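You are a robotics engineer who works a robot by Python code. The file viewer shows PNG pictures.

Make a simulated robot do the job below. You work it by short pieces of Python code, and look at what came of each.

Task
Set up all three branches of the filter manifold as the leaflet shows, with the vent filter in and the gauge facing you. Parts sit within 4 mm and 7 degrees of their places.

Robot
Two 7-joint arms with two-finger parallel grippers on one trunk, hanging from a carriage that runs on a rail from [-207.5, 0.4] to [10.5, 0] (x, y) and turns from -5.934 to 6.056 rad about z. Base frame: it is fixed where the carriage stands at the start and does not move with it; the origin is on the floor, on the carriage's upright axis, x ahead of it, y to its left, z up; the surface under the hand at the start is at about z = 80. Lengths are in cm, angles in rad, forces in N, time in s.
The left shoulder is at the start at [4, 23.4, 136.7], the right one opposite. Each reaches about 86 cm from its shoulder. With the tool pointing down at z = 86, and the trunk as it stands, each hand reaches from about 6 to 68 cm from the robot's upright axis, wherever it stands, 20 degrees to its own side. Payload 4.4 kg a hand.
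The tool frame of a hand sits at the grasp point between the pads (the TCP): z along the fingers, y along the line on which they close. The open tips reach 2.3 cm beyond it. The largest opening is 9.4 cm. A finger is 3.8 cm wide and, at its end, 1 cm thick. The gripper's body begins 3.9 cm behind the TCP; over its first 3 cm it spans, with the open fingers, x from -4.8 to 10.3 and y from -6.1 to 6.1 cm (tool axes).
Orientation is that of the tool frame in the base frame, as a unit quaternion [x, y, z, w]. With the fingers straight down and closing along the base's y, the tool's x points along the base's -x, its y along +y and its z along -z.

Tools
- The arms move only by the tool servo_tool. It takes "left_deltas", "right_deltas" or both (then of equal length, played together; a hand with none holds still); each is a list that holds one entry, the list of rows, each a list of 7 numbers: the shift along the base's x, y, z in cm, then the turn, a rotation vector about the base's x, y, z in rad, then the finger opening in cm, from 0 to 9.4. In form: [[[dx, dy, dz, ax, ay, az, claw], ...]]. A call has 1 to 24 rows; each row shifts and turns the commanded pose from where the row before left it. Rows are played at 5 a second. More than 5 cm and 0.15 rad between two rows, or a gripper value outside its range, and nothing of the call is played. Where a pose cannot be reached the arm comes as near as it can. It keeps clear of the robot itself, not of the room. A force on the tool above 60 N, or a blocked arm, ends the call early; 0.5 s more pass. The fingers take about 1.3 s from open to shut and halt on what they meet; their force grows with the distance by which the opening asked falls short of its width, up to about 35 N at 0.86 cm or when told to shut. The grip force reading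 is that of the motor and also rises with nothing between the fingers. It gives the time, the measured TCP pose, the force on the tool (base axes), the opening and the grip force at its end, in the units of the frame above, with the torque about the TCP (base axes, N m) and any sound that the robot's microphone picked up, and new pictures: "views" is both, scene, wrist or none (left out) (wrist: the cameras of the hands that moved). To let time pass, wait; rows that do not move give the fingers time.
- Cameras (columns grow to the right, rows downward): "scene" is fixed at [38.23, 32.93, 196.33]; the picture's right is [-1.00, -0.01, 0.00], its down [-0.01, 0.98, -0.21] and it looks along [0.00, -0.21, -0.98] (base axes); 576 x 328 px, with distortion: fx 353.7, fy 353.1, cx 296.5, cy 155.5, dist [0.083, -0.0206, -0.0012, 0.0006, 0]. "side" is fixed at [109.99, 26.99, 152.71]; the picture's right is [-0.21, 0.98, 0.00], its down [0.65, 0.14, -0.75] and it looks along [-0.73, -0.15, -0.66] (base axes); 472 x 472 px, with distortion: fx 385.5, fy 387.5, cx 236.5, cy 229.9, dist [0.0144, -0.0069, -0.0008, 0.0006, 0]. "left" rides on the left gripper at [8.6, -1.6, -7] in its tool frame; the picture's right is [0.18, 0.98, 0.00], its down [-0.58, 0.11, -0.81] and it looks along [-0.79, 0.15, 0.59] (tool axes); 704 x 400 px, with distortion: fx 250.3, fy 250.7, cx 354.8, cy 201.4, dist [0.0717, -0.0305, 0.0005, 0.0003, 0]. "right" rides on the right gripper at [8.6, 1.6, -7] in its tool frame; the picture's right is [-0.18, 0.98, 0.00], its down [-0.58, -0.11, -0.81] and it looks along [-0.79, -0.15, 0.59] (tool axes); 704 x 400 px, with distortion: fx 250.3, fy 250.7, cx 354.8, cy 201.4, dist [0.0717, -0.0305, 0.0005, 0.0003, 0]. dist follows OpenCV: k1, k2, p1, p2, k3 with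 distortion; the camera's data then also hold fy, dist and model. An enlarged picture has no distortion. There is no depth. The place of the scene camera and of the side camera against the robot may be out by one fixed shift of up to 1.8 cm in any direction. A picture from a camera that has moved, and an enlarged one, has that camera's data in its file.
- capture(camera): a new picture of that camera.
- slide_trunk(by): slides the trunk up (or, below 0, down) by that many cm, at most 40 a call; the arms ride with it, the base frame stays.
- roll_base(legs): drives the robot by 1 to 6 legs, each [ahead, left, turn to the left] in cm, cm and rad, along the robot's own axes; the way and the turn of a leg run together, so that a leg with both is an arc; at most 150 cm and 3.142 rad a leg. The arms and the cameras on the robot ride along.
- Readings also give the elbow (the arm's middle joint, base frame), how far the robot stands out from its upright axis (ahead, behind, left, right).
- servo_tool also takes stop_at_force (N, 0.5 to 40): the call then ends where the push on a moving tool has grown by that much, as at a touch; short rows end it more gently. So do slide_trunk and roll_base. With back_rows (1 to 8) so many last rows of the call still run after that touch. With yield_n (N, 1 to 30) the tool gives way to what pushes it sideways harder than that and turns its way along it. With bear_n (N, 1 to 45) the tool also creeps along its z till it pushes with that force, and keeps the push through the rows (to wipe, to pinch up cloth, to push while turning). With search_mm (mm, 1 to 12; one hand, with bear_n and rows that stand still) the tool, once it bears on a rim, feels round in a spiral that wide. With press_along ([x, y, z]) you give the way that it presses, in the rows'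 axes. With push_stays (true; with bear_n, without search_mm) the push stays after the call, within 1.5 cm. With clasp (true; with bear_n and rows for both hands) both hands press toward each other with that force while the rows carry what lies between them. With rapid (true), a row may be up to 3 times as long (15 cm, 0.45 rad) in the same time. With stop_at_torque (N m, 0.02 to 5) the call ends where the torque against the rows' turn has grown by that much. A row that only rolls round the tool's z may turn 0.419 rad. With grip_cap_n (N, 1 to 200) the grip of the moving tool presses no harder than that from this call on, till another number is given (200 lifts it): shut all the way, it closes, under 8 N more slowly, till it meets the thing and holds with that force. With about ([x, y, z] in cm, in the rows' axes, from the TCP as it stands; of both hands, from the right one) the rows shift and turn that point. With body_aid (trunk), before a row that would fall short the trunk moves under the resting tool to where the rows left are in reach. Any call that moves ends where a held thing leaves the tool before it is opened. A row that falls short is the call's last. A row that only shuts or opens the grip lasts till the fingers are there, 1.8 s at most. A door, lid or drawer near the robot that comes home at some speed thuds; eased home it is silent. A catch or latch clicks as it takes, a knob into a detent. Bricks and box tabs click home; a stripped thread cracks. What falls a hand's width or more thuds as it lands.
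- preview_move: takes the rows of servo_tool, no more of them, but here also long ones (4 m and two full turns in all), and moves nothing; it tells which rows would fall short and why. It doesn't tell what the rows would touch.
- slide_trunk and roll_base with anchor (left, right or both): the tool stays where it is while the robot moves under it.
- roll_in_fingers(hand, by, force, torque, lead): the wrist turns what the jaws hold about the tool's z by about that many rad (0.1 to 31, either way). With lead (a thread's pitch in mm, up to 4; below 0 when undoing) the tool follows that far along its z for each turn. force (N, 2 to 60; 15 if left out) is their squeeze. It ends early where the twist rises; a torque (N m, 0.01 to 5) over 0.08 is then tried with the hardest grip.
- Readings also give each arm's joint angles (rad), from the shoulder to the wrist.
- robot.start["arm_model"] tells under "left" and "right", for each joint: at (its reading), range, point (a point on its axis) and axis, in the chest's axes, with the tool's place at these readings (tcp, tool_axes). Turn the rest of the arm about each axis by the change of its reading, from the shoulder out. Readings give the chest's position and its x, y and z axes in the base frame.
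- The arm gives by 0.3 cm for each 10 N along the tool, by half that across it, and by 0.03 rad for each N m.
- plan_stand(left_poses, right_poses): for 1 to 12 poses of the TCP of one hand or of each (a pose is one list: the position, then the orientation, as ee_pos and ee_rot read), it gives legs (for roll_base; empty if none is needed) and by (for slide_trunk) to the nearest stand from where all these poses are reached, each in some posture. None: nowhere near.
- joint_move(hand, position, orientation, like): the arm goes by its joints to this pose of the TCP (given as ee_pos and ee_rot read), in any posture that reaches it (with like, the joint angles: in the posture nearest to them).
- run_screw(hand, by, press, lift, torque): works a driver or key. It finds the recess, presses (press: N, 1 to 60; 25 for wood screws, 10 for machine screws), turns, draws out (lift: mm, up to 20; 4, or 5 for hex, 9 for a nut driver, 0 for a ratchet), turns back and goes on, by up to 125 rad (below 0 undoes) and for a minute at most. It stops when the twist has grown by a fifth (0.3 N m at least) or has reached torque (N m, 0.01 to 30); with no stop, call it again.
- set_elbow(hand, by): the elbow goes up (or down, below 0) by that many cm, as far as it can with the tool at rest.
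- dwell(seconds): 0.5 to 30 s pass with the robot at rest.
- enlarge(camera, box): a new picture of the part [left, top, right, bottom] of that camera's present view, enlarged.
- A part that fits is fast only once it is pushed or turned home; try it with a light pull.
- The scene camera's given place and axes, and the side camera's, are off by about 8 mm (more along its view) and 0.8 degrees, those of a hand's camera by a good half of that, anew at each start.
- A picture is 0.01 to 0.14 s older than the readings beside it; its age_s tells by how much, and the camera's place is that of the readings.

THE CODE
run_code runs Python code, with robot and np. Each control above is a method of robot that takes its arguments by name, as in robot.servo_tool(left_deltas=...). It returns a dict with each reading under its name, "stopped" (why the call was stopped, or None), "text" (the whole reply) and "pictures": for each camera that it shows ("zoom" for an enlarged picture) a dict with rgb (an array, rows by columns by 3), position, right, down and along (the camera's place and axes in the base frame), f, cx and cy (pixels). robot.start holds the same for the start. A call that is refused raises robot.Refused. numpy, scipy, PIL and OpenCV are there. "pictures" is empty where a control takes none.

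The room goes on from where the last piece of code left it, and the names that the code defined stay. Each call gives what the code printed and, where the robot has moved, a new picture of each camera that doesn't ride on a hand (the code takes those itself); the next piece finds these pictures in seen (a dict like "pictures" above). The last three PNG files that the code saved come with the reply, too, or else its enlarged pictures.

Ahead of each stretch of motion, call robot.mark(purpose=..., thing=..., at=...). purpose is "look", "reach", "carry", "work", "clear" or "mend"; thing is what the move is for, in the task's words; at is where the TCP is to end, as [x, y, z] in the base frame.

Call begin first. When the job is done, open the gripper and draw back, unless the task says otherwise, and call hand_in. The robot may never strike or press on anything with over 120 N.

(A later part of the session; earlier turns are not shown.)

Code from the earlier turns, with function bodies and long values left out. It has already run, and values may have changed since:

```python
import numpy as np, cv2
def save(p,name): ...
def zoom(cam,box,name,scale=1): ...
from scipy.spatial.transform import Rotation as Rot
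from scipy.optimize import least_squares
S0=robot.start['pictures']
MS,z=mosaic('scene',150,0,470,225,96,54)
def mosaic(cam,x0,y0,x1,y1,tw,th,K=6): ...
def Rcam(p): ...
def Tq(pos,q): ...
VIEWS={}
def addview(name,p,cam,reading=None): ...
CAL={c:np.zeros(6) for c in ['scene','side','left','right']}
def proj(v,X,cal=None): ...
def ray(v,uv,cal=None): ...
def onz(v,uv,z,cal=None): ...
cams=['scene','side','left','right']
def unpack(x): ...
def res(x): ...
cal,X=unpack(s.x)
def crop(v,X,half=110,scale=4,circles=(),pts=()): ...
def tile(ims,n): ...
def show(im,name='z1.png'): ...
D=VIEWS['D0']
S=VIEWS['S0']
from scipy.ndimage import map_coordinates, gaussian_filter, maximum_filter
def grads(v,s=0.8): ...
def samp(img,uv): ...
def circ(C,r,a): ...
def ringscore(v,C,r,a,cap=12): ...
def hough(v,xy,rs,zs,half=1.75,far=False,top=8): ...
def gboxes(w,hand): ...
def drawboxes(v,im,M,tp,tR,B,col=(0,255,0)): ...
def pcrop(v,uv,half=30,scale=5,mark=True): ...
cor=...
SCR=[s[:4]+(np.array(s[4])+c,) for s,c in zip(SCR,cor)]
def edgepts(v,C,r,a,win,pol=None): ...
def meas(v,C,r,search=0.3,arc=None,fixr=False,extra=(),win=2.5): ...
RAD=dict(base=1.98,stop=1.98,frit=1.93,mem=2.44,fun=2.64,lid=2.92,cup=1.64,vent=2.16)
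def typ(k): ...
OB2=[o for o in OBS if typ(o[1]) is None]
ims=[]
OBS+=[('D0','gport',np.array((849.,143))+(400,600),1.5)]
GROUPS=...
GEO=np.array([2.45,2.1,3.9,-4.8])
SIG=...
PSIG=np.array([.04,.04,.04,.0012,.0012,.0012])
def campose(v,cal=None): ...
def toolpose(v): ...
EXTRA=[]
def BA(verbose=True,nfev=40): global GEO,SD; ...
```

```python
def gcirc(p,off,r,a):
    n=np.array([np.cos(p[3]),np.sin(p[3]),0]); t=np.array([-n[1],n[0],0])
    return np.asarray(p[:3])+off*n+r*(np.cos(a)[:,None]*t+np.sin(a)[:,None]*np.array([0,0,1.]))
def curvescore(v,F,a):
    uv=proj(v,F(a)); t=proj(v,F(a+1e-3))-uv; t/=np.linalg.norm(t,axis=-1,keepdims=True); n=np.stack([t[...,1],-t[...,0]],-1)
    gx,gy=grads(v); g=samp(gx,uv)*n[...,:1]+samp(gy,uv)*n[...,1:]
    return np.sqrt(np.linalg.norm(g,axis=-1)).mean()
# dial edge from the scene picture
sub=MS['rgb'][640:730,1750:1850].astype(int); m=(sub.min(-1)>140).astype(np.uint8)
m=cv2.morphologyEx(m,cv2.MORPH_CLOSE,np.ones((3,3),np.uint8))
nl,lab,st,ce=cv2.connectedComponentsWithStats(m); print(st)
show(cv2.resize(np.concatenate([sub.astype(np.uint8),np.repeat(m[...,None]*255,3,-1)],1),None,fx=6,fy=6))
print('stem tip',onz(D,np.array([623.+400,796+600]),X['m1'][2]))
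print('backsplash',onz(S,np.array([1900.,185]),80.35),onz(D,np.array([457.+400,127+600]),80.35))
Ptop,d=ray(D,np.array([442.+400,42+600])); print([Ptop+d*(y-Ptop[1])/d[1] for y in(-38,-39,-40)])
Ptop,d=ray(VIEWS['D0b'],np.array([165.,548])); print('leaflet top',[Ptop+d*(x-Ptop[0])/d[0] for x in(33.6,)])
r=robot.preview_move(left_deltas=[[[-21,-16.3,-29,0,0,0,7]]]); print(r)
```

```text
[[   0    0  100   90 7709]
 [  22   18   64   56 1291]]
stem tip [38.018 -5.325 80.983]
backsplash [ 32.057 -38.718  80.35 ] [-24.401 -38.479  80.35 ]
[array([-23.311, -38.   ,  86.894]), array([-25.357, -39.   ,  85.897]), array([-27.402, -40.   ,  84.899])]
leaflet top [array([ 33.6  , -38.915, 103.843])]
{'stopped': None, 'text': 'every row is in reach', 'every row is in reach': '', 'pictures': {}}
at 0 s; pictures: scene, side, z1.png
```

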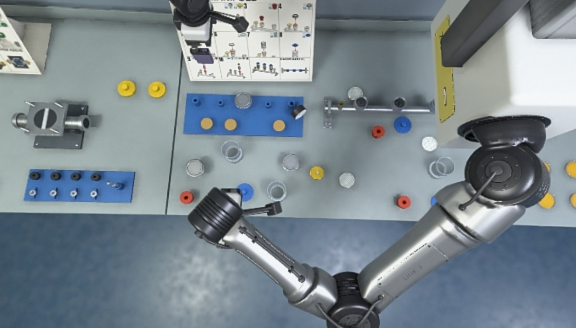

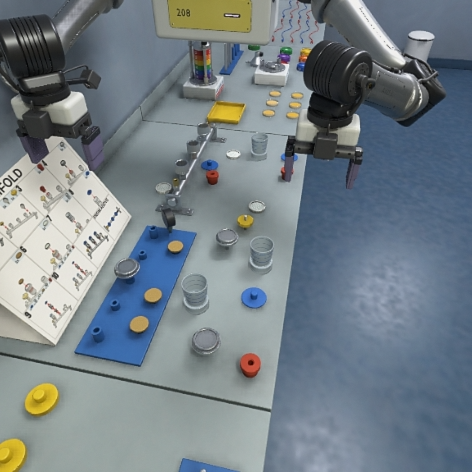

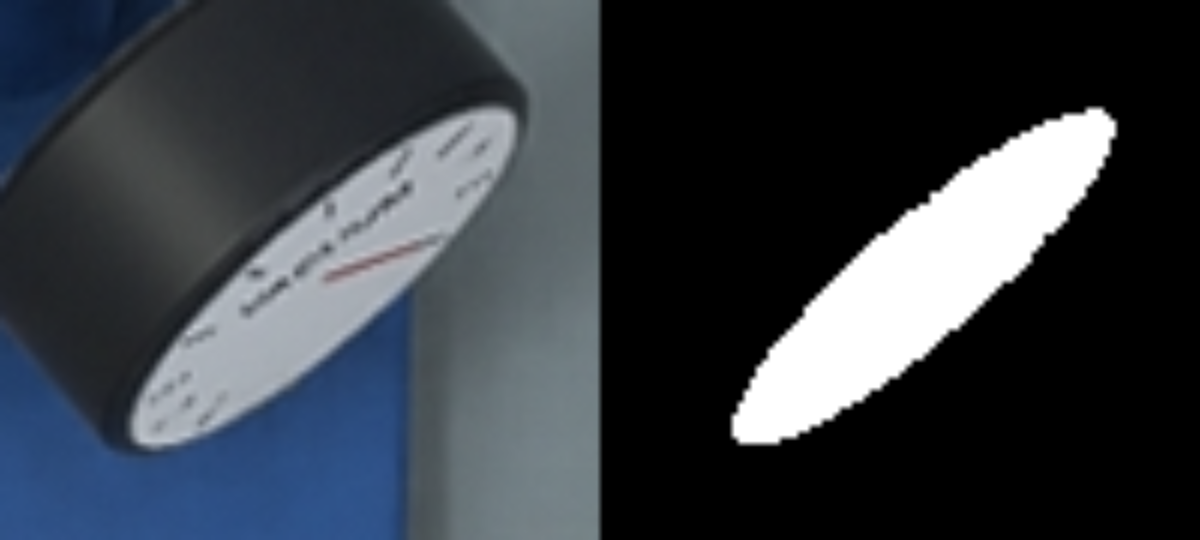

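```python
def hullpts(v,p,half,r):
    a=np.linspace(0,2*np.pi,90,endpoint=False)
    P=np.concatenate([gcirc(p,s*half,r-0.15,a) for s in(1,-1)]+[gcirc(p,s*(half-0.15),r,a) for s in(1,-1)])
    return cv2.convexHull(proj(v,P).astype(np.float32))
# dial contour
cs,_=cv2.findContours(cv2.resize(m,None,fx=1,fy=1),cv2.RETR_EXTERNAL,cv2.CHAIN_APPROX_NONE); dial=max(cs,key=len)[:,0]+np.array([1750,640])
# silhouette points picked in the earlier 3x crops
def dark(v,c,h,thr):
    x0,y0=int(c[0]-h),int(c[1]-h); s=v['rgb'][y0:y0+2*h,x0:x0+2*h].astype(int); return s,x0,y0
p=np.array([38.02,-5.33,86.2,np.radians(130)])
def polar_edge(v,p,half,r):
    h=hullpts(v,p,half,r)[:,0]; out=[]
    c=h.mean(0); L=np.r_[0,np.cumsum(np.linalg.norm(np.diff(np.r_[h,h[:1]],axis=0),axis=1))]; s=np.linspace(0,L[-1],120,endpoint=False)
    hh=np.r_[h,h[:1]]; q=np.stack([np.interp(s,L,hh[:,0]),np.interp(s,L,hh[:,1])],1); t=np.roll(q,-1,0)-np.roll(q,1,0); t/=np.linalg.norm(t,axis=1,keepdims=True); n=np.stack([t[:,1],-t[:,0]],1); n*=np.sign(((q-c)*n).sum(1))[:,None]
    o=np.arange(-7,7,.25); Q=q[:,None]+o[None,:,None]*n[:,None]; gx,gy=grads(v); g=(samp(gx,Q)*n[:,None,:1]+samp(gy,Q)*n[:,None,1:]).mean(-1)
    i=g.argmax(1); return Q[np.arange(120),i][g.max(1)>4]
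gp=np.r_[p,1.1,2.5,2.25]
for it in range(4):
    E={n:polar_edge(VIEWS[n],gp,gp[4],gp[5]) for n in('S0','D0')}
    def f(x):
        r=[]
        for n,e in E.items():
            h=hullpts(VIEWS[n],x,x[4],x[5]); r+=[cv2.pointPolygonTest(h,(float(u),float(w)),True) for u,w in e]
        h=cv2.convexHull(proj(S,gcirc(x,x[4],x[6],np.linspace(0,6.28,90))).astype(np.float32)); r+=[cv2.pointPolygonTest(h,(float(u),float(w)),True) for u,w in dial]
        return np.array(r)
    gp=least_squares(f,gp,loss='cauchy',diff_step=1e-4,x_scale=[1,1,1,.3,1,1,1]).x; print(gp,np.degrees(gp[3]))
ims=[]
for v in(S,D):
    a=np.linspace(0,6.28,40); ims.append(crop(v,gp[:3]-(0,0,1),100,4,pts=list(gcirc(gp,gp[4],gp[5],a))+list(gcirc(gp,-gp[4],gp[5],a))+[(gp[0],gp[1],z) for z in(81,82,83)]))
show(tile(ims,2))
L0=np.array(robot.start['left_ee_pos'])
for nm,P,bx in [('fritA',(68.5,-1.7,85),10),('stop1',(72.8,23,84.5),10),('base1',(70.6,13.7,86),10),('baseM',(56.5,-9.2,87),4),('fritB',(60.6,-1.5,85),4),('fun1',(59.3,8.1,87),0),('lid1',(55,20.8,83.3),-4),('fritC',(44.5,-1.6,85),-12),('gport',(-11.5,-7.4,95),-22),('lid3',(-5.5,-7.4,108),-26),('lid2top',(6.5,-7.4,108),-14),('lid2',(2.75,-3.4,83.5),-12),('fun3',(-7.6,11.9,87),-26)]:
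    d=np.array(P)-(bx,0,0)-L0; print(nm,robot.preview_move(left_deltas=[[[*d,0,0,0,7]]])['text'])
```

```text
[38.121 -5.274 86.441  2.277  1.097  2.459  2.183] 130.44317877765891
[38.121 -5.273 86.446  2.277  1.096  2.457  2.182] 130.43611665166924
[38.121 -5.272 86.445  2.277  1.096  2.458  2.182] 130.43612203914807
[38.121 -5.272 86.444  2.277  1.095  2.457  2.183] 130.4375715309155
fritA every row is in reach
stop1 every row is in reach
base1 every row is in reach
baseM every row is in reach
fritB every row is in reach
fun1 every row is in reach
lid1 every row is in reach
fritC every row is in reach
gport every row is in reach
lid3 every row is in reach
lid2top every row is in reach
lid2 every row is in reach
fun3 every row is in reach
at 0 s; pictures: scene, side, z1.png
```

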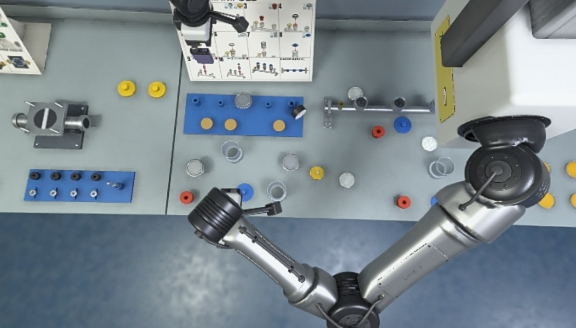

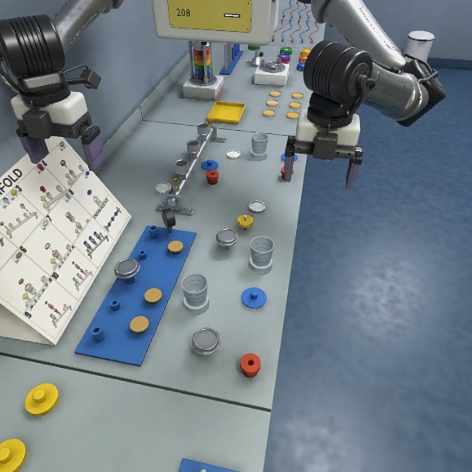

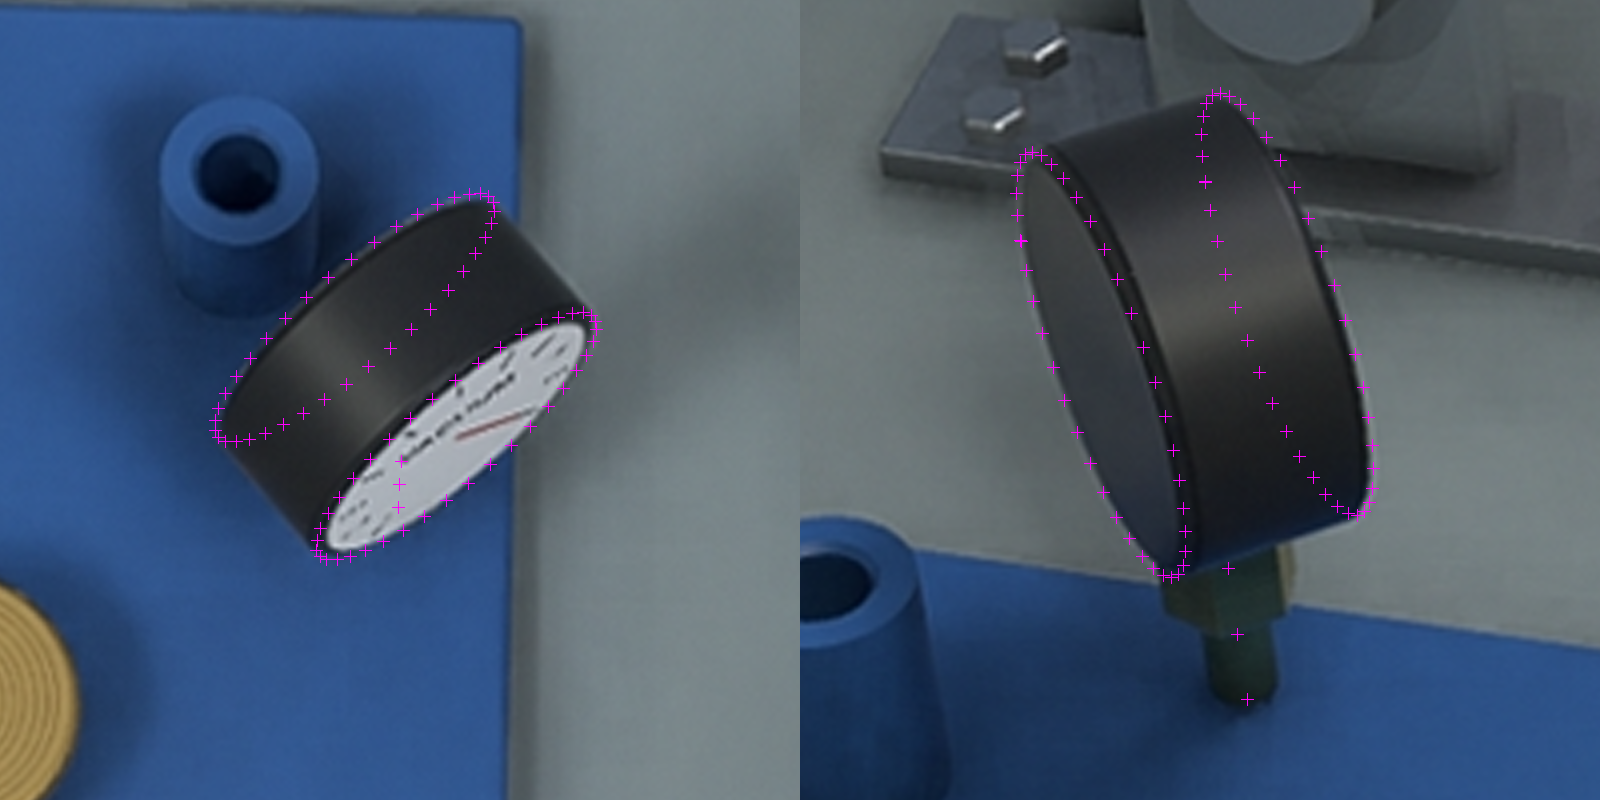

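```python
from scipy.spatial.transform import Slerp
R0=Rot.from_quat([0,1,0,0])
def ori(yaw=0,tilt=0):
    """yaw about base z (deg); tilt>0 leans the hand's top toward its camera side"""
    return Rot.from_euler('z',yaw,degrees=True)*Rot.from_euler('y',-tilt,degrees=True)*R0
ST=dict(r=robot.start,cp=np.array(robot.start['left_ee_pos'],float),cR=Rot.from_quat(robot.start['left_ee_rot']),w=9.4)
def pos(): return np.array(ST['r']['left_ee_pos'],float)
def rot(): return Rot.from_quat(ST['r']['left_ee_rot'])
def upd(r,pr=True):
    ST['r']=r
    if pr:
        print('t',r['t'],'pos',pos(),'err',pos()-ST['cp'],'roterr(mrad)',(rot()*ST['cR'].inv()).as_rotvec()*1000,'F',r['left_contact_force'],'T',r['left_wrist_torque'],'w',r['left_width'],'g',r['left_gripper_force'],'stop',r['stopped'])
        known=('t:','left_','right_','trunk travel','robot x','stands out','chest')
        ex=[l for l in r['text'].split('\n') if not l.startswith(known)]
        if ex: print('   ',ex)
    return r
def mkpath(way,R1=None,w1=None,vmax=3.6,rad=6.,rf=(0.1,0.9),wf=0.25,p0=None,Rs=None,vend=0.5):
    p0=ST['cp'] if p0 is None else np.array(p0,float); Rs=ST['cR'] if Rs is None else Rs; R1=Rs if R1 is None else R1; w0=ST['w']; w1=w0 if w1 is None else w1
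    W=[p0]+[np.array(p,float) for p in way]; P=[W[0]]
    for i in range(1,len(W)-1):
        a,b,c=W[i-1],W[i],W[i+1]; la,lc=np.linalg.norm(b-a),np.linalg.norm(c-b); rr=rad[i-1] if np.ndim(rad) else rad
        A=b+(a-b)/la*min(rr,la*(0.5 if i>1 else 0.8)); Cc=b+(c-b)/lc*min(rr,lc*(0.5 if i<len(W)-2 else 0.8))
        for t in np.linspace(0,1,14): P.append((1-t)**2*A+2*t*(1-t)*b+t*t*Cc)
    P.append(W[-1]); P=np.array(P); L=np.r_[0,np.cumsum(np.linalg.norm(np.diff(P,axis=0),axis=1))]
    rv=(R1*Rs.inv()).as_rotvec(); ang=np.linalg.norm(rv)
    for n in range(2,200):
        k=np.arange(n)+0.5; ramp=min(3.,n/2); sp=np.minimum(1,np.minimum((k+0.2)/ramp,(n-k+0.1)/(ramp+0.5))); u=np.cumsum(sp)/sp.sum()
        fr=np.clip((u-rf[0])/(rf[1]-rf[0]),0,1); fr=0.5*fr+0.5*fr*fr*(3-2*fr)
        if (np.diff(np.r_[0,u])*L[-1]).max()<=vmax and (np.diff(np.r_[0,fr])*ang).max()<=0.14: break
    Q=np.stack([np.interp(u*L[-1],L,P[:,j]) for j in range(3)],1)
    return [(Q[i],Rot.from_rotvec(rv*fr[i])*Rs,(w1 if u[i]>=wf else w0)) for i in range(n)]
def torows(path):
    p,R=ST['cp'],ST['cR']; rows=[]
    for q,Q,w in path:
        rows.append([*map(float,q-p),*map(float,(Q*R.inv()).as_rotvec()),float(w)]); p,R=q,Q
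    return rows
def play(path,pr=True,**kw):
    for i in range(0,len(path),24):
        seg=path[i:i+24]; r=robot.servo_tool(left_deltas=[torows(seg)],**kw)
        ST['cp'],ST['cR'],ST['w']=seg[-1][0].copy(),seg[-1][1],seg[-1][2]
        upd(r,pr)
        if r['stopped']:
            ST['cp']=pos(); return r
    return r
def preview(path):
    return robot.preview_move(left_deltas=[torows(path[:24] if len(path)<=24 else path[1::2]+path[-1:])])['text']
# ---- clearance model
PROF=dict(stop=[(2.0,-1,0),(1.6,-3.2,-1)],base=[(2.5,-.8,0),(2.8,-1.4,-.8),(.5,-5,-1.4)],frit=[(2,-.55,0.05)],mem=[(2.5,-.8,0)],fun=[(2.9,-7.5,0)],lid=[(3,-.6,0),(.8,0,1.55)],cup=[(2.15,-2.9,.1),(1,-6,-2.9)],vent=[(2.2,-.9,0),(.42,-3.5,1.45)],gauge=[(2.6,-2.5,2.5),(.8,-5.5,-2.5)],port=[(.9,-4,.1)],sock=[(1.1,-3.2,0)])
def ptype(k):
    if k.endswith('port'): return 'port'
    for t in PROF:
        if k.startswith(t): return t
X['gauge']=gp[:3].copy(); X['lid3']=onz(D,np.array([1335.+400,348+600]),X['lid1'][2]); print('lid3',X['lid3'])
LOC={}   # parts that have been moved: name -> place (None while in the hand)
def where(k): return LOC[k] if k in LOC else X[k]
def obstacles(skip=()):
    O=[]
    for k in X:
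        t=ptype(k)
        if t and k not in skip and '@' not in k and '.' not in k and where(k) is not None:
            p=where(k); O+=[(k,p[:2],r,p[2]+a,p[2]+b) for r,a,b in PROF[t]]
    return O
def surf(B,st=0.45):
    out=[]
    for lo,hi in B:
        g=[np.linspace(l,h,max(2,int((h-l)/st)+2)) for l,h in zip(lo,hi)]; G=np.stack(np.meshgrid(*g,indexing='ij'),-1).reshape(-1,3)
        out.append(G[((np.abs(G-lo)<1e-6)|(np.abs(G-hi)<1e-6)).any(1)])
    return np.concatenate(out)
def gb(w):
    B=[((-2.7,-4.9,-6.1),(2.7,4.9,-4.3)),((-2.7,-4.9,-9.7),(2.7,4.9,-6.1)),((-4.8,-1.75,-9),(-2.7,1.75,-4.6)),((7.5,-3.3,-9.6),(11.2,0,-5.8)),((2.5,-2,-10.8),(8,.5,-8)),((-3.6,-3.6,-12),(3.6,3.6,-9.5)),((-5,-5,-21),(5,5,-12))]
    for g in(-1,1):
        a,b=sorted((g*w/2,g*(w/2+1.05))); B.append(((-1.9,a,0.3),(1.9,b,2.3)))
        a,b=sorted((g*w/2,g*(w/2+1.5))); B.append(((-2,a,-5.5),(2,b,0.3)))
    return B
_gs={}
def sdbox(P,lo,hi):
    q=np.maximum(np.array(lo)-P,P-np.array(hi)); return np.linalg.norm(np.maximum(q,0),axis=1)+np.minimum(q.max(1),0)
def clear1(p,R,w,O,held=None):
    w=round(w,1)
    if w not in _gs: _gs[w]=surf(gb(w))
    P=_gs[w] if held is None else np.concatenate([_gs[w],held]); P=p+R.apply(P); d={}
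    for k,c,r,z0,z1 in O:
        if np.linalg.norm(c-p[:2])>22: continue
        q=np.stack([np.linalg.norm(P[:,:2]-c,axis=1)-r,np.maximum(z0-P[:,2],P[:,2]-z1)],1)
        d[k]=min(d.get(k,99),(np.linalg.norm(np.maximum(q,0),axis=1)+np.minimum(q.max(1),0)).min())
    c=X['cup1']; zt=X['mem1'][2]-0.8
    d['tube']=(np.linalg.norm(np.stack([np.maximum(np.abs(P[:,0]-c[0]+12)-23,0),P[:,1]-c[1],P[:,2]-zt-4.0],1),axis=1)-1.3).min()
    for x in(c[0]+10,c[0]-34): d['bracket']=min(d.get('bracket',99),sdbox(P,(x-.7,c[1]-2.4,zt),(x+.7,c[1]+2.4,zt+6.4)).min(),sdbox(P,(x-1.5,c[1]-5.6,zt),(x+1.5,c[1]+5.6,zt+.9)).min())
    n=np.array([0,.75,.66]); m=(P[:,0]>32)&(P[:,2]<106)
    if m.any(): d['leaflet']=((P[m]-(50,-17.6,80.7))@n).min()
    return d
def heldpts(t,off,R):
    """points of a held part in the tool frame; off = its reference point minus TCP (base axes), R = tool orientation"""
    a=np.linspace(0,6.28,24); P=np.concatenate([circ((0,0,z),r,a) for r,z0,z1 in PROF[t] for z in np.linspace(z0,z1,4)]); return R.inv().apply(P+off)
def check(path,skip=(),held=None,top=4,w=None):
    O=obstacles(skip); D_={}; prev=(ST['cp'],ST['cR'],ST['w']) if len(path)>1 else path[0]
    for q,Q,ww in path:
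        n=max(1,int(np.linalg.norm(q-prev[0])/1.0))
        for t in np.arange(1,n+1)/n:
            for k,dd in clear1(prev[0]+(q-prev[0])*t,Rot.from_rotvec((Q*prev[1].inv()).as_rotvec()*t)*prev[1],ww if w is None else w,O,held).items(): D_[k]=min(D_.get(k,99),dd)
        prev=(q,Q,ww)
    return [(k,round(float(v),2)) for k,v in sorted(D_.items(),key=lambda t:t[1])[:top]]
def hview(name,box=(120,0,600,270),K=4,cam='left'):
    r=robot.capture(camera=cam); p=r['pictures'][cam]; H,W=p['rgb'].shape[:2]; f=p['f']*K; cx=p['cx']*K; cy=p['cy']*K
    Km=np.array([[p['f'],0,p['cx']],[0,p['fy'],p['cy']],[0,0,1]]); Kn=np.array([[f,0,cx],[0,f,cy],[0,0,1]])
    mx,my=cv2.initUndistortRectifyMap(Km,np.array(p['dist']),None,Kn,(W*K,H*K),cv2.CV_32FC1)
    ref=cv2.remap(np.asarray(p['rgb']).astype(np.uint8),mx,my,cv2.INTER_CUBIC); out=ref.copy(); tw,th=W//K,H//K
    xs=np.linspace(box[0],box[2]-tw,max(1,int(np.ceil((box[2]-box[0]-10)/(tw-10))))).astype(int); ys=np.linspace(box[1],box[3]-th,max(1,int(np.ceil((box[3]-box[1]-10)/(th-10))))).astype(int)
    acc=np.zeros(out.shape,np.float32); ws=np.zeros(out.shape[:2],np.float32)
    for y in ys:
        for x in xs:
            x=int(np.clip(x,0,W-tw)); y=int(np.clip(y,0,H-th))
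            z=robot.enlarge(camera=cam,box=[x,y,x+tw,y+th])['pictures']['zoom']; s=f/z['f']; M=np.array([[s,0,cx-s*z['cx']],[0,s,cy-s*z['cy']]])
            w_=cv2.warpAffine(np.asarray(z['rgb']).astype(np.uint8),M,(W*K,H*K),flags=cv2.INTER_CUBIC).astype(np.float32)
            h,w=z['rgb'].shape[:2]; wt=np.minimum.outer(np.minimum(np.arange(h),np.arange(h)[::-1]),np.minimum(np.arange(w),np.arange(w)[::-1])).astype(np.float32); wt=np.clip((wt-2)/15,0,1)
            wt=cv2.warpAffine(wt,M,(W*K,H*K)); m=(wt>0.9)&(ref.max(-1)>3)
            g=np.clip(ref[m].mean(0)/w_[m].mean(0),0.4,2.5); acc+=w_*g*wt[...,None]; ws+=wt
    m=ws>0.02; out[m]=np.clip(acc[m]/ws[m][:,None],0,255).astype(np.uint8)
    for n in list(VIEWS):
        VIEWS[n].pop('gx',None); VIEWS[n].pop('gy',None)
    old=[n for n in VIEWS if 'rgb' in VIEWS[n] and n not in('S0','D0','L0','R0','D0b')]
    for n in old[:-8]: VIEWS[n].pop('rgb')
    v=addview(name,dict(rgb=out,f=f,cx=cx,cy=cy,position=z['position'],right=z['right'],down=z['down'],along=z['along']),cam,ST['r'])
    if 'tp' in v: print(name,'camera in tool',(v['P']-v['tp'])@v['tR'],'rot',Rot.from_matrix((v['tR'].T@v['R'])@(VIEWS['L0']['tR'].T@VIEWS['L0']['R']).T).as_rotvec()*1000)
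    return v
hv=np.r_[X['vent'][:2],91.5]
path=mkpath([hv+(0,0,7),hv],ori(0),6.4)
print(len(path),check(path),preview(path)); print(np.array(torows(path)))
```

```text
lid3 [-7.585 22.67  81.009]
14 [('vent', 4.76), ('base2', 5.62), ('fun2', 8.08), ('mem1', 9.93)] every row is in reach
[[-0.528 -0.41  -0.428  0.     0.     0.     9.4  ]
 [-1.283 -0.995 -1.039  0.     0.     0.     9.4  ]
 [-2.037 -1.581 -1.65   0.     0.     0.     9.4  ]
 [-2.264 -1.756 -1.833  0.     0.     0.     9.4  ]
 [-2.264 -1.756 -1.833  0.     0.     0.     6.4  ]
 [-2.264 -1.756 -1.833  0.     0.     0.     6.4  ]
 [-2.264 -1.756 -1.833  0.     0.     0.     6.4  ]
 [-2.264 -1.756 -1.833  0.     0.     0.     6.4  ]
 [-2.256 -1.75  -1.848  0.     0.     0.     6.4  ]
 [-1.964 -1.524 -2.302  0.     0.     0.     6.4  ]
 [-1.265 -0.981 -2.98   0.     0.     0.     6.4  ]
 [-0.356 -0.277 -2.48   0.     0.     0.     6.4  ]
 [-0.021 -0.016 -1.554  0.     0.     0.     6.4  ]
 [ 0.     0.    -0.583  0.     0.     0.     6.4  ]]
at 0 s; pictures: scene, side
```

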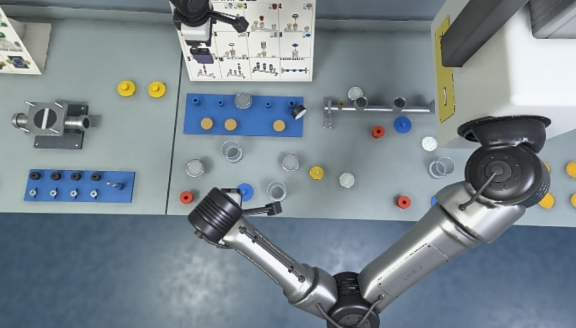

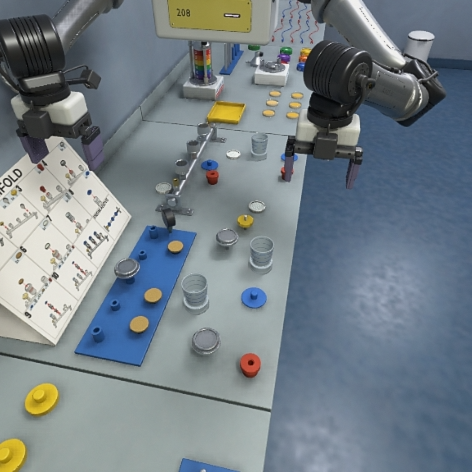

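```python
c1=X['cup1']; save_=dict(LOC)
LOC.update(stop2=c1+(0,0,1.1),base2=c1+(0,0,2.9),vent=X['vport']+(0,0,2.2),gauge=X['gport']+(0,0,4))
def grasp_pose(C,ztip,yaw,tilt,off=0.):
    """TCP for the middle of the finger ends at height ztip over C, shifted by off toward the camera side"""
    R=ori(yaw,tilt); u=Rot.from_euler('z',yaw,degrees=True).apply([-1,0,0])
    return np.r_[C[:2],ztip]+off*u-2.3*R.apply([0,0,1.]),R
print('mem2')
O=obstacles(('mem2',))
for tilt in(0,5,10):
    for off in(0,0.8):
        row=[]
        for yaw in(40,55,70,80,90,110,130):
            p,R=grasp_pose(X['mem2'],80.45+1.9*np.sin(np.radians(tilt)),yaw,tilt,off); d=clear1(p,R,6.0,O); k=min(d,key=d.get); row.append(f'{yaw}:{k} {d[k]:.2f}')
        print(tilt,off,row)
LOC.update(fun2=c1+(0,0,9.6))
O=obstacles(('lid2',)); print('lid2')
for tilt in(0,8,15):
    for off in(0,1.0):
        row=[]
        for yaw in(-110,-90,-70,-55,-40,-20,0,20):
            p,R=grasp_pose(X['lid2'],81.15+1.9*np.sin(np.radians(tilt)),yaw,tilt,off); d=clear1(p,R,2.6,O); k=min(d,key=d.get); row.append(f'{yaw}:{k} {d[k]:.2f}')
        print(tilt,off,row)
for k in('stop2','base2','fun2'): LOC.pop(k)
O=obstacles(('stop2',)); print('stop2',[(yaw,min((round(float(v),2),k) for k,v in clear1(*grasp_pose(X['stop2'],82.65,yaw,0),5.6,O).items())) for yaw in(-60,-40,-20,0,20)])
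LOC.clear(); LOC.update(save_)
```

```text
mem2
0 0 ['40:cup1 -0.46', '55:base2 -0.21', '70:cup1 -0.45', '80:cup1 -0.25', '90:cup1 -0.14', '110:cup1 -0.45', '130:base2 -0.21']
0 0.8 ['40:base2 -0.21', '55:base2 -0.02', '70:cup1 0.32', '80:base2 0.53', '90:base2 0.53', '110:cup1 0.32', '130:base2 -0.21']
5 0 ['40:base2 -0.20', '55:base2 0.00', '70:base2 -0.01', '80:base2 0.11', '90:base2 0.21', '110:base2 -0.01', '130:base2 -0.02']
5 0.8 ['40:base2 0.27', '55:base2 0.57', '70:base2 0.65', '80:base2 0.91', '90:base2 1.01', '110:base2 0.66', '130:base2 0.64']
10 0 ['40:base2 0.52', '55:base2 0.69', '70:cup1 0.77', '80:cup1 1.02', '90:cup1 1.13', '110:cup1 0.78', '130:base2 0.74']
10 0.8 ['40:base2 1.22', '55:base2 1.34', '70:cup1 1.56', '80:cup1 1.82', '90:cup1 1.93', '110:cup1 1.57', '130:base2 1.32']
lid2
0 0 ['-110:cup2 -1.33', '-90:cup2 -0.78', '-70:cup2 -1.49', '-55:cup2 -1.46', '-40:cup2 -1.44', '-20:cup2 -1.36', '0:cup3 -1.37', '20:cup3 -1.37']
0 1.0 ['-110:cup2 -1.32', '-90:cup2 -0.13', '-70:cup2 -0.79', '-55:cup2 -0.47', '-40:cup2 -0.45', '-20:cup2 -0.79', '0:cup3 -1.37', '20:cup3 -1.37']
8 0 ['-110:cup2 -1.25', '-90:cup2 -0.13', '-70:cup2 -0.79', '-55:cup2 -0.46', '-40:cup2 -0.45', '-20:cup2 -0.78', '0:cup3 -1.32', '20:cup3 -1.35']
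8 1.0 ['-110:cup2 -0.38', '-90:cup2 0.22', '-70:cup2 0.19', '-55:cup2 0.54', '-40:tube 0.26', '-20:tube -0.03', '0:gauge -1.40', '20:cup3 -1.35']
15 0 ['-110:cup2 -0.52', '-90:cup2 0.19', '-70:cup2 0.13', '-55:tube 0.06', '-40:tube -0.22', '-20:tube -0.28', '0:cup3 -0.58', '20:cup3 -1.32']
15 1.0 ['-110:cup2 0.48', '-90:cup2 0.83', '-70:fun3 0.89', '-55:tube 0.87', '-40:tube 0.41', '-20:cup3 -0.41', '0:gauge -0.58', '20:tube -1.13']
stop2 [(-60, (1.15, 'cup2')), (-40, (1.47, 'tube')), (-20, (1.33, 'tube')), (0, (1.19, 'cup2')), (20, (-0.13, 'cup2'))]
at 0 s; pictures: none, as the robot has not moved
```

```python
LOC.update(stop2=c1+(0,0,1.1),base2=c1+(0,0,2.9),vent=X['vport']+(0,0,2.2),gauge=X['gport']+(0,0,4),fun2=c1+(0,0,9.6))
O=obstacles(('lid2',))
for tilt in(0,-6):
    for off in(0,-0.6,-1.1):
        row=[]
        for yaw in(80,90,100,110,120,130):
            p,R=grasp_pose(X['lid2'],81.15+1.9*abs(np.sin(np.radians(tilt))),yaw,tilt,off); d=clear1(p,R,2.6,O); k=min(d,key=d.get); row.append(f'{yaw}:{k} {d[k]:.2f}')
        print(tilt,off,row)
LOC.clear()
for yaw in(90,110):
    d=np.array((2.75+12,-3.4,83.5))-L0; print(robot.preview_move(left_deltas=[[[*d,0,0,np.radians(yaw),7]]])['text'])
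    d=np.array((18.5+12,-14.3,82.7))-L0; print(robot.preview_move(left_deltas=[[[*d,0,0,np.radians(yaw),7]]])['text'])
```

```text
0 0 ['80:cup2 -1.33', '90:cup2 -0.78', '100:cup2 -0.20', '110:tube -0.03', '120:tube -0.32', '130:tube -0.52']
0 -0.6 ['80:cup2 -0.90', '90:cup2 -0.18', '100:cup2 0.10', '110:cup2 -0.35', '120:cup2 -0.64', '130:cup2 -0.77']
0 -1.1 ['80:cup2 -0.40', '90:cup2 0.23', '100:cup2 -0.40', '110:cup2 -0.85', '120:cup2 -1.14', '130:cup2 -1.26']
-6 0 ['80:cup2 -0.75', '90:cup2 -0.08', '100:cup2 -0.23', '110:cup2 -0.64', '120:cup2 -0.69', '130:cup2 -0.69']
-6 -0.6 ['80:cup2 -0.20', '90:cup2 -0.19', '100:cup2 -0.69', '110:cup2 -0.69', '120:cup2 -0.69', '130:cup2 -0.69']
-6 -1.1 ['80:cup2 0.24', '90:cup2 -0.63', '100:cup2 -0.69', '110:cup2 -0.69', '120:cup2 -0.69', '130:cup2 -0.69']
every row is in reach
every row is in reach
every row is in reach
left hand would fall short: row 1 (row 1: the arm would meet the robot's body; short by 1.0 cm and 0.035 rad; another posture of the arm reaches the last pose; with body_aid the robot looks for a place from which the rows are in reach)
at 0 s; pictures: scene, side
```

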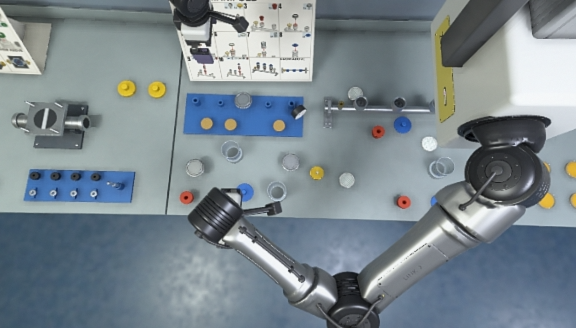

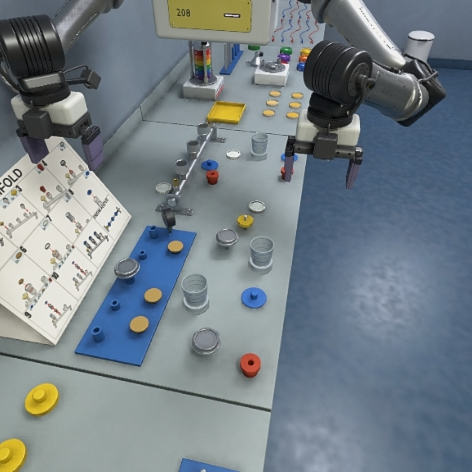

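```python
robot.mark(purpose='reach',thing='vent filter',at=[float(hv[0]),float(hv[1]),85.0])
r=play(path); print(r['text'])
v=hview('L1',(0,0,704,280))
show(v['rgb'][0:1150,400:2400])
```

```text
t 3.3 pos [31.65 14.18 91.39] err [-0.132 -0.193 -0.11 ] roterr(mrad) [ 2. -2.  2.] F [-0.8, 0.1, 1.1] T [-0.03, 0.04, -0.01] w 6.39 g 0.0 stop None
    ["left joints allow a turn about the tool's z of: [5.061, -2.967]"]
t: 3.3
left_ee_pos: [31.65, 14.18, 91.39]
left_ee_rot: [-0.001, 1.0, 0.001, 0.001]
left_contact_force: [-0.8, 0.1, 1.1]
left_wrist_torque: [-0.03, 0.04, -0.01]
left_width: 6.39
left_gripper_force: 0.0
left_joint angles: [0.496, 0.675, -1.251, 2.073, 0.672, -1.578, 1.255]
left_elbow: [19.59, 44.95, 109.97]
right_ee_pos: [61.02, -11.69, 118.61]
right_ee_rot: [0.0, 1.0, 0.0, 0.0]
right_contact_force: [0.6, 1.0, -0.2]
right_wrist_torque: [0.02, 0.0, 0.0]
right_width: 9.39
right_gripper_force: 0.2
right_joint angles: [1.119, 0.274, -0.833, 1.372, 0.965, -2.009, 0.791]
right_elbow: [37.83, -31.63, 122.5]
left joints allow a turn about the tool's z of: [5.061, -2.967]
trunk travel left (down, up): [-50.4, 26.6]
robot x, y, heading: [-0.0, 0.43, 0.003]
stands out: [66.5, 9.4, 52.0, 39.7]
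chest position: [-0.04, 0.03, 136.73]
chest axes: [[1.0, 0.0, 0.0], [0.0, 1.0, -0.0001], [0.0, 0.0001, 1.0]]
L1 camera in tool [ 8.609 -1.589 -6.98 ] rot [ 0.111 -1.382  1.566]
at 3 s; pictures: scene, side, z1.png
```

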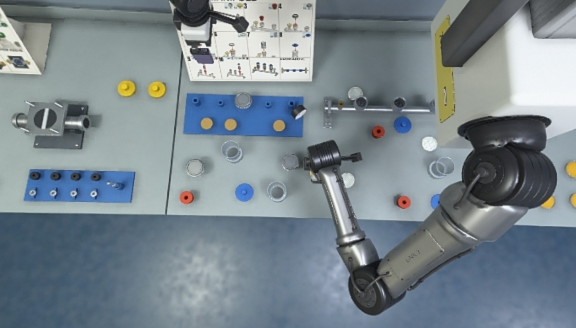

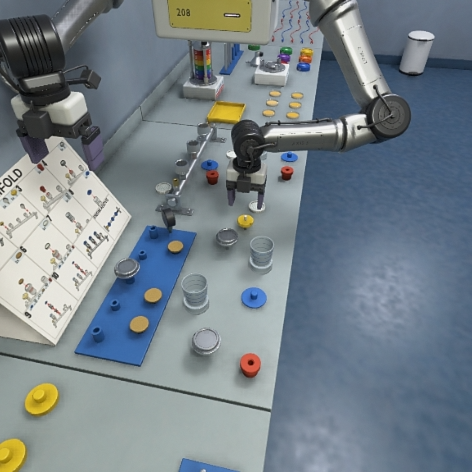

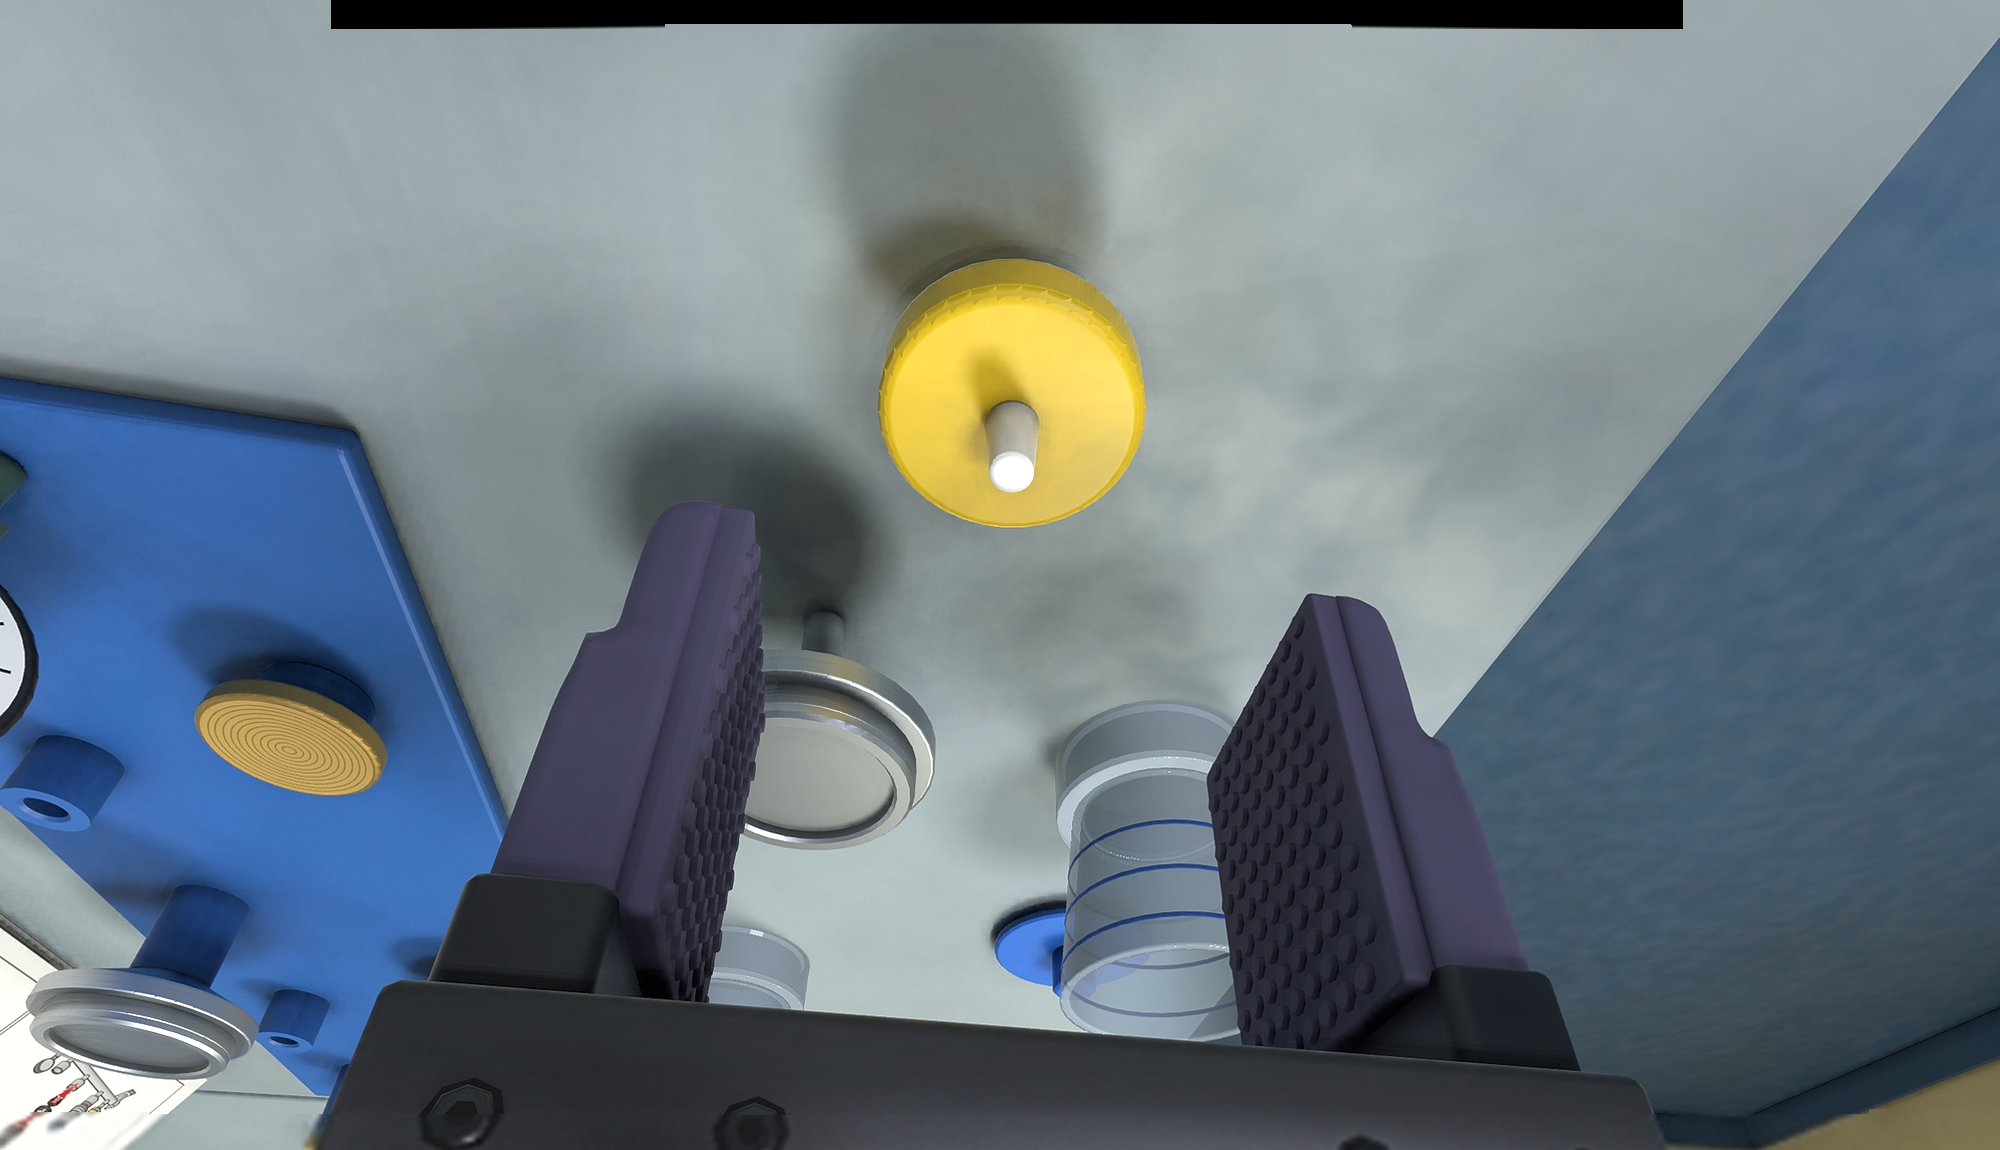

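```python
def zview(name,cam,Xc,size_cm=None,px=None):
    """one six-fold enlargement of a fixed camera round a point"""
    v0=VIEWS['S0' if cam=='scene' else 'D0']; p0=S0[cam]; P,R=campose(v0); Y=(np.array(Xc)-P)@R; x,y=Y[0]/Y[2],Y[1]/Y[2]; r2=x*x+y*y; k=1+p0['dist'][0]*r2+p0['dist'][1]*r2*r2
    u,w=p0['f']*x*k+p0['cx'],p0['fy']*y*k+p0['cy']; tw,th=px or((96,54) if cam=='scene' else(78,78)); H,W=p0['rgb'].shape[:2]
    x0=int(np.clip(u-tw/2,0,W-tw)); y0=int(np.clip(w-th/2,0,H-th))
    z=robot.enlarge(camera=cam,box=[x0,y0,x0+tw,y0+th])['pictures']['zoom']
    return addview(name,z,cam)
def screws(hname,sname=None,pr=False):
    hvw=VIEWS[hname]; tp,tR=toolpose(hvw); sname=sname or 'D_'+hname
    v=zview(sname,'side',tp+tR@np.array([-GEO[0],0,GEO[3]+2])); g=cv2.GaussianBlur(v['rgb'].astype(np.float32).mean(-1),(0,0),1.0); ims=[]
    for iy in(-2,1,2):
        uv=proj(v,tp+tR@np.array([-GEO[0],np.sign(iy)*GEO[abs(iy)],GEO[3]])); rp=0.24*v['f']/np.linalg.norm(v['P']-tp)
        best=(0,None); a=np.linspace(0,6.28,24,endpoint=False); ring=np.stack([np.cos(a),0.85*np.sin(a)],1)
        for dx in np.arange(-6,6.1,.25):
            for dy in np.arange(-6,6.1,.25):
                c=uv+(dx,dy); i_=map_coordinates(g,(c+ring*rp*.8).T[::-1],order=1); o_=map_coordinates(g,(c+ring*rp*1.35).T[::-1],order=1); s=np.sqrt(np.maximum(o_-i_,0)).mean()
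                if s>best[0]: best=(s,c)
        print('screw',iy,best[1]-uv,round(best[0],2))
        if best[0]>2: SCR.append((sname,hname,-1,iy,best[1]))
        ims.append(pcrop(v,best[1],20,6))
    return ims
def addm(n,k,r=None,search=0.4,sig=1.0,**kw):
    v=VIEWS[n]; C,r_,q=meas(v,X[k],r or RAD[typ(k)],search,**kw); print(n,k,'shift',(C-X[k])[:2],'r',round(r_,3),'q',round(q,2))
    OBS[:]=[o for o in OBS if not(o[0]==n and o[1]==k)]; OBS.append((n,k,proj(v,C),sig))
    h=int(1.5*r_*v['f']/np.linalg.norm(v['P']-C))+10; return crop(v,C,h,200/h,[(C,r_)])
def addp(n,k,uv,sig=2.0):
    print(n,k,'off',np.array(uv)-proj(VIEWS[n],X[k])); OBS.append((n,k,np.array(uv,float),sig))
X['vent.tip']=X['vent']+(0,0,1.43)
addp('S0','vent.tip',(1903,1033),1.2); addp('D0','vent.tip',(1473,1295),1.2); addp('L1','vent.tip',(1412,471),1.5)
addp('L1','sock4',(447,808)); addp('L1','sock2',(685,1041)); addp('L1','m3',(745,447),4)
ims=[addm('L1','vent',2.18,sig=2.5),addm('L1','fritC',sig=2),addm('L1','fun2',sig=1.5),addm('L1','base2',arc=[(60,260)],fixr=True,sig=3)]
ims+=screws('L1'); show(tile(ims,4))
BA()
for k in['vent','vent.tip','vport','cup1','mem1','m1']: print(k,X[k],SD[k])
```

```text
S0 vent.tip off [ 0.229 -0.139]
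D0 vent.tip off [ 0.033 -0.286]
L1 vent.tip off [-23.295  -5.437]
L1 sock4 off [-10.9     2.609]
L1 sock2 off [-7.015  2.075]
L1 m3 off [-14.977   3.914]
L1 vent shift [-0.02 -0.39] r 2.194 q 0.92
L1 fritC shift [ 0.236 -0.478] r 1.862 q 0.83
L1 fun2 shift [ 0.017 -0.32 ] r 2.64 q 0.53
L1 base2 shift [ 0.132 -0.316] r 2.1 q 0.61
screw -2 [3.25 0.75] 3.32
screw 1 [3.75 0.5 ] 3.61
screw 2 [4.  0.5] 3.68
cost 31.2 n 245 geo [ 2.695  2.149  3.926 -5.257]
scene [-0.742  1.13   0.274] [ 15.894   6.02  -21.681] sd [0.23  0.175 0.256] [1.61  2.154 1.68 ]
side [ 0.77   0.961 -0.717] [-8.148  3.575 -2.308] sd [0.146 0.181 0.187] [0.829 1.681 1.275]
left [-0.053 -0.139 -0.84 ] [-2.066  0.377 -0.927] sd [0.029 0.182 0.149] [2.102 1.78  1.948]
right [0.215 0.173 0.474] [-11.274  -0.978  -8.818] sd [0.023 0.183 0.148] [2.216 2.183 1.828]
L0 [-0.008 -0.055  0.014] [-1.31  -0.545 -0.319]
L1 [-0.005  0.045 -0.021] [1.749 0.286 0.05 ]
R0 [0.011 0.002 0.007] [-0.37  -0.146  0.401]
bad []
vent [31.747 14.138 83.801] [0.063 0.063 0.235]
vent.tip [31.737 14.108 85.233] [0.063 0.059 0.235]
vport [24.549 -7.744 88.784] [0.108 0.093 0.255]
cup1 [18.603 -7.738 90.766] [0.092 0.082 0.238]
mem1 [21.734 15.751 81.124] [0.087 0.077 0.241]
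m1 [ 76.398 -12.871  80.998] [0.084 0.086 0.239]
at 3 s; pictures: z1.png
```

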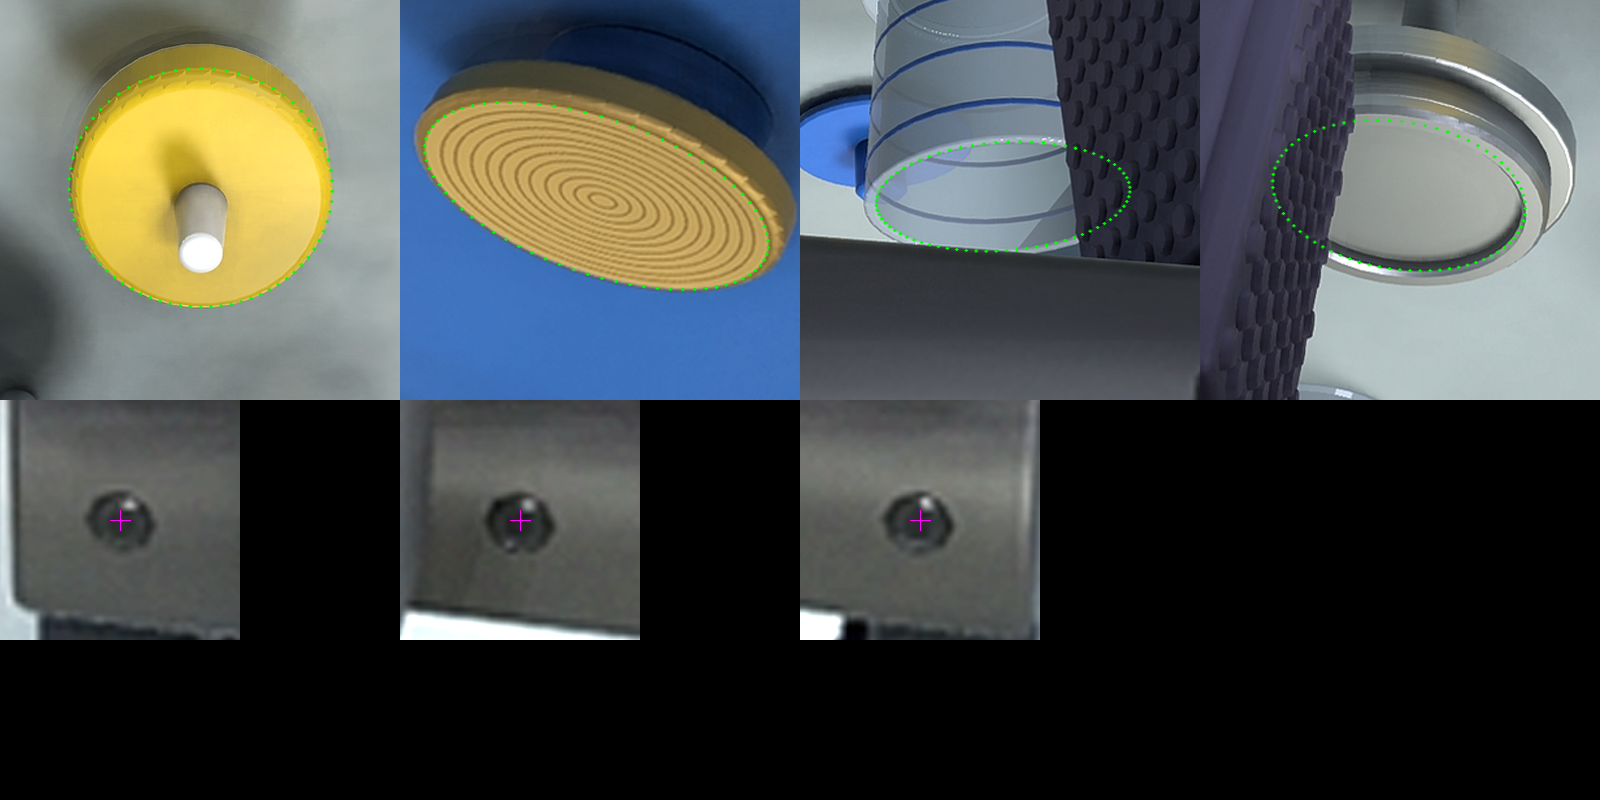

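```python
for i in range(3):
    for c in('right','left'):
        r=robot.capture(camera=c); p=r['pictures'][c]; print(c,p['position'],p['along'],p['right'],r.get(c+'_ee_pos'),r['text'][:200])
z=robot.enlarge(camera='right',box=[200,0,376,100])['pictures']['zoom']; print(z['position'],z['f'],z['cx'],z['cy'])
AM=robot.start['arm_model']['left']
def fk(q,r):
    R=np.eye(3); t=np.zeros(3); el=None
    for i in range(7):
        Q=Rot.from_rotvec(np.array(AM['axis'][i])/np.linalg.norm(AM['axis'][i])*(q[i]-AM['at'][i])).as_matrix(); p=np.array(AM['point'][i])
        t=R@(p-Q@p)+t; R=R@Q
    C=np.array(r['chest axes']).T
    return np.array(r['chest position'])+C@(R@np.array(AM['tcp'])+t), Rot.from_matrix(C@R@np.array(AM['tool_axes']).T)
for r in(robot.start,ST['r']):
    p,R=fk(r['left_joint angles'],r); print(p,r['left_ee_pos'],R.as_quat(),r['left_ee_rot'])
```

```text
right [ 52.43 -10.2  125.6 ] [ 0.792 -0.148 -0.592] [ 0.183  0.983 -0.   ] None taken
left [23.03 12.56 98.35] [ 0.793  0.149 -0.59 ] [-0.184  0.983  0.001] None taken
right [ 52.43 -10.2  125.6 ] [ 0.792 -0.148 -0.592] [ 0.183  0.983 -0.   ] None taken
left [23.03 12.56 98.35] [ 0.793  0.149 -0.59 ] [-0.184  0.983  0.001] None taken
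right [ 52.43 -10.2  125.6 ] [ 0.792 -0.148 -0.592] [ 0.183  0.983 -0.   ] None taken
left [23.03 12.56 98.35] [ 0.793  0.149 -0.59 ] [-0.184  0.983  0.001] None taken
[ 52.43 -10.2  125.6 ] 1026.8 617.9 800.3
[ 52.664  30.744 115.523] [52.81, 30.69, 115.53] [-0.  1. -0. -0.] [0.0, 1.0, 0.0, 0.001]
[31.64  14.258 91.352] [31.65, 14.18, 91.39] [-0.     1.     0.002  0.001] [-0.001, 1.0, 0.001, 0.001]
at 3 s; pictures: 154_zoom.png
```

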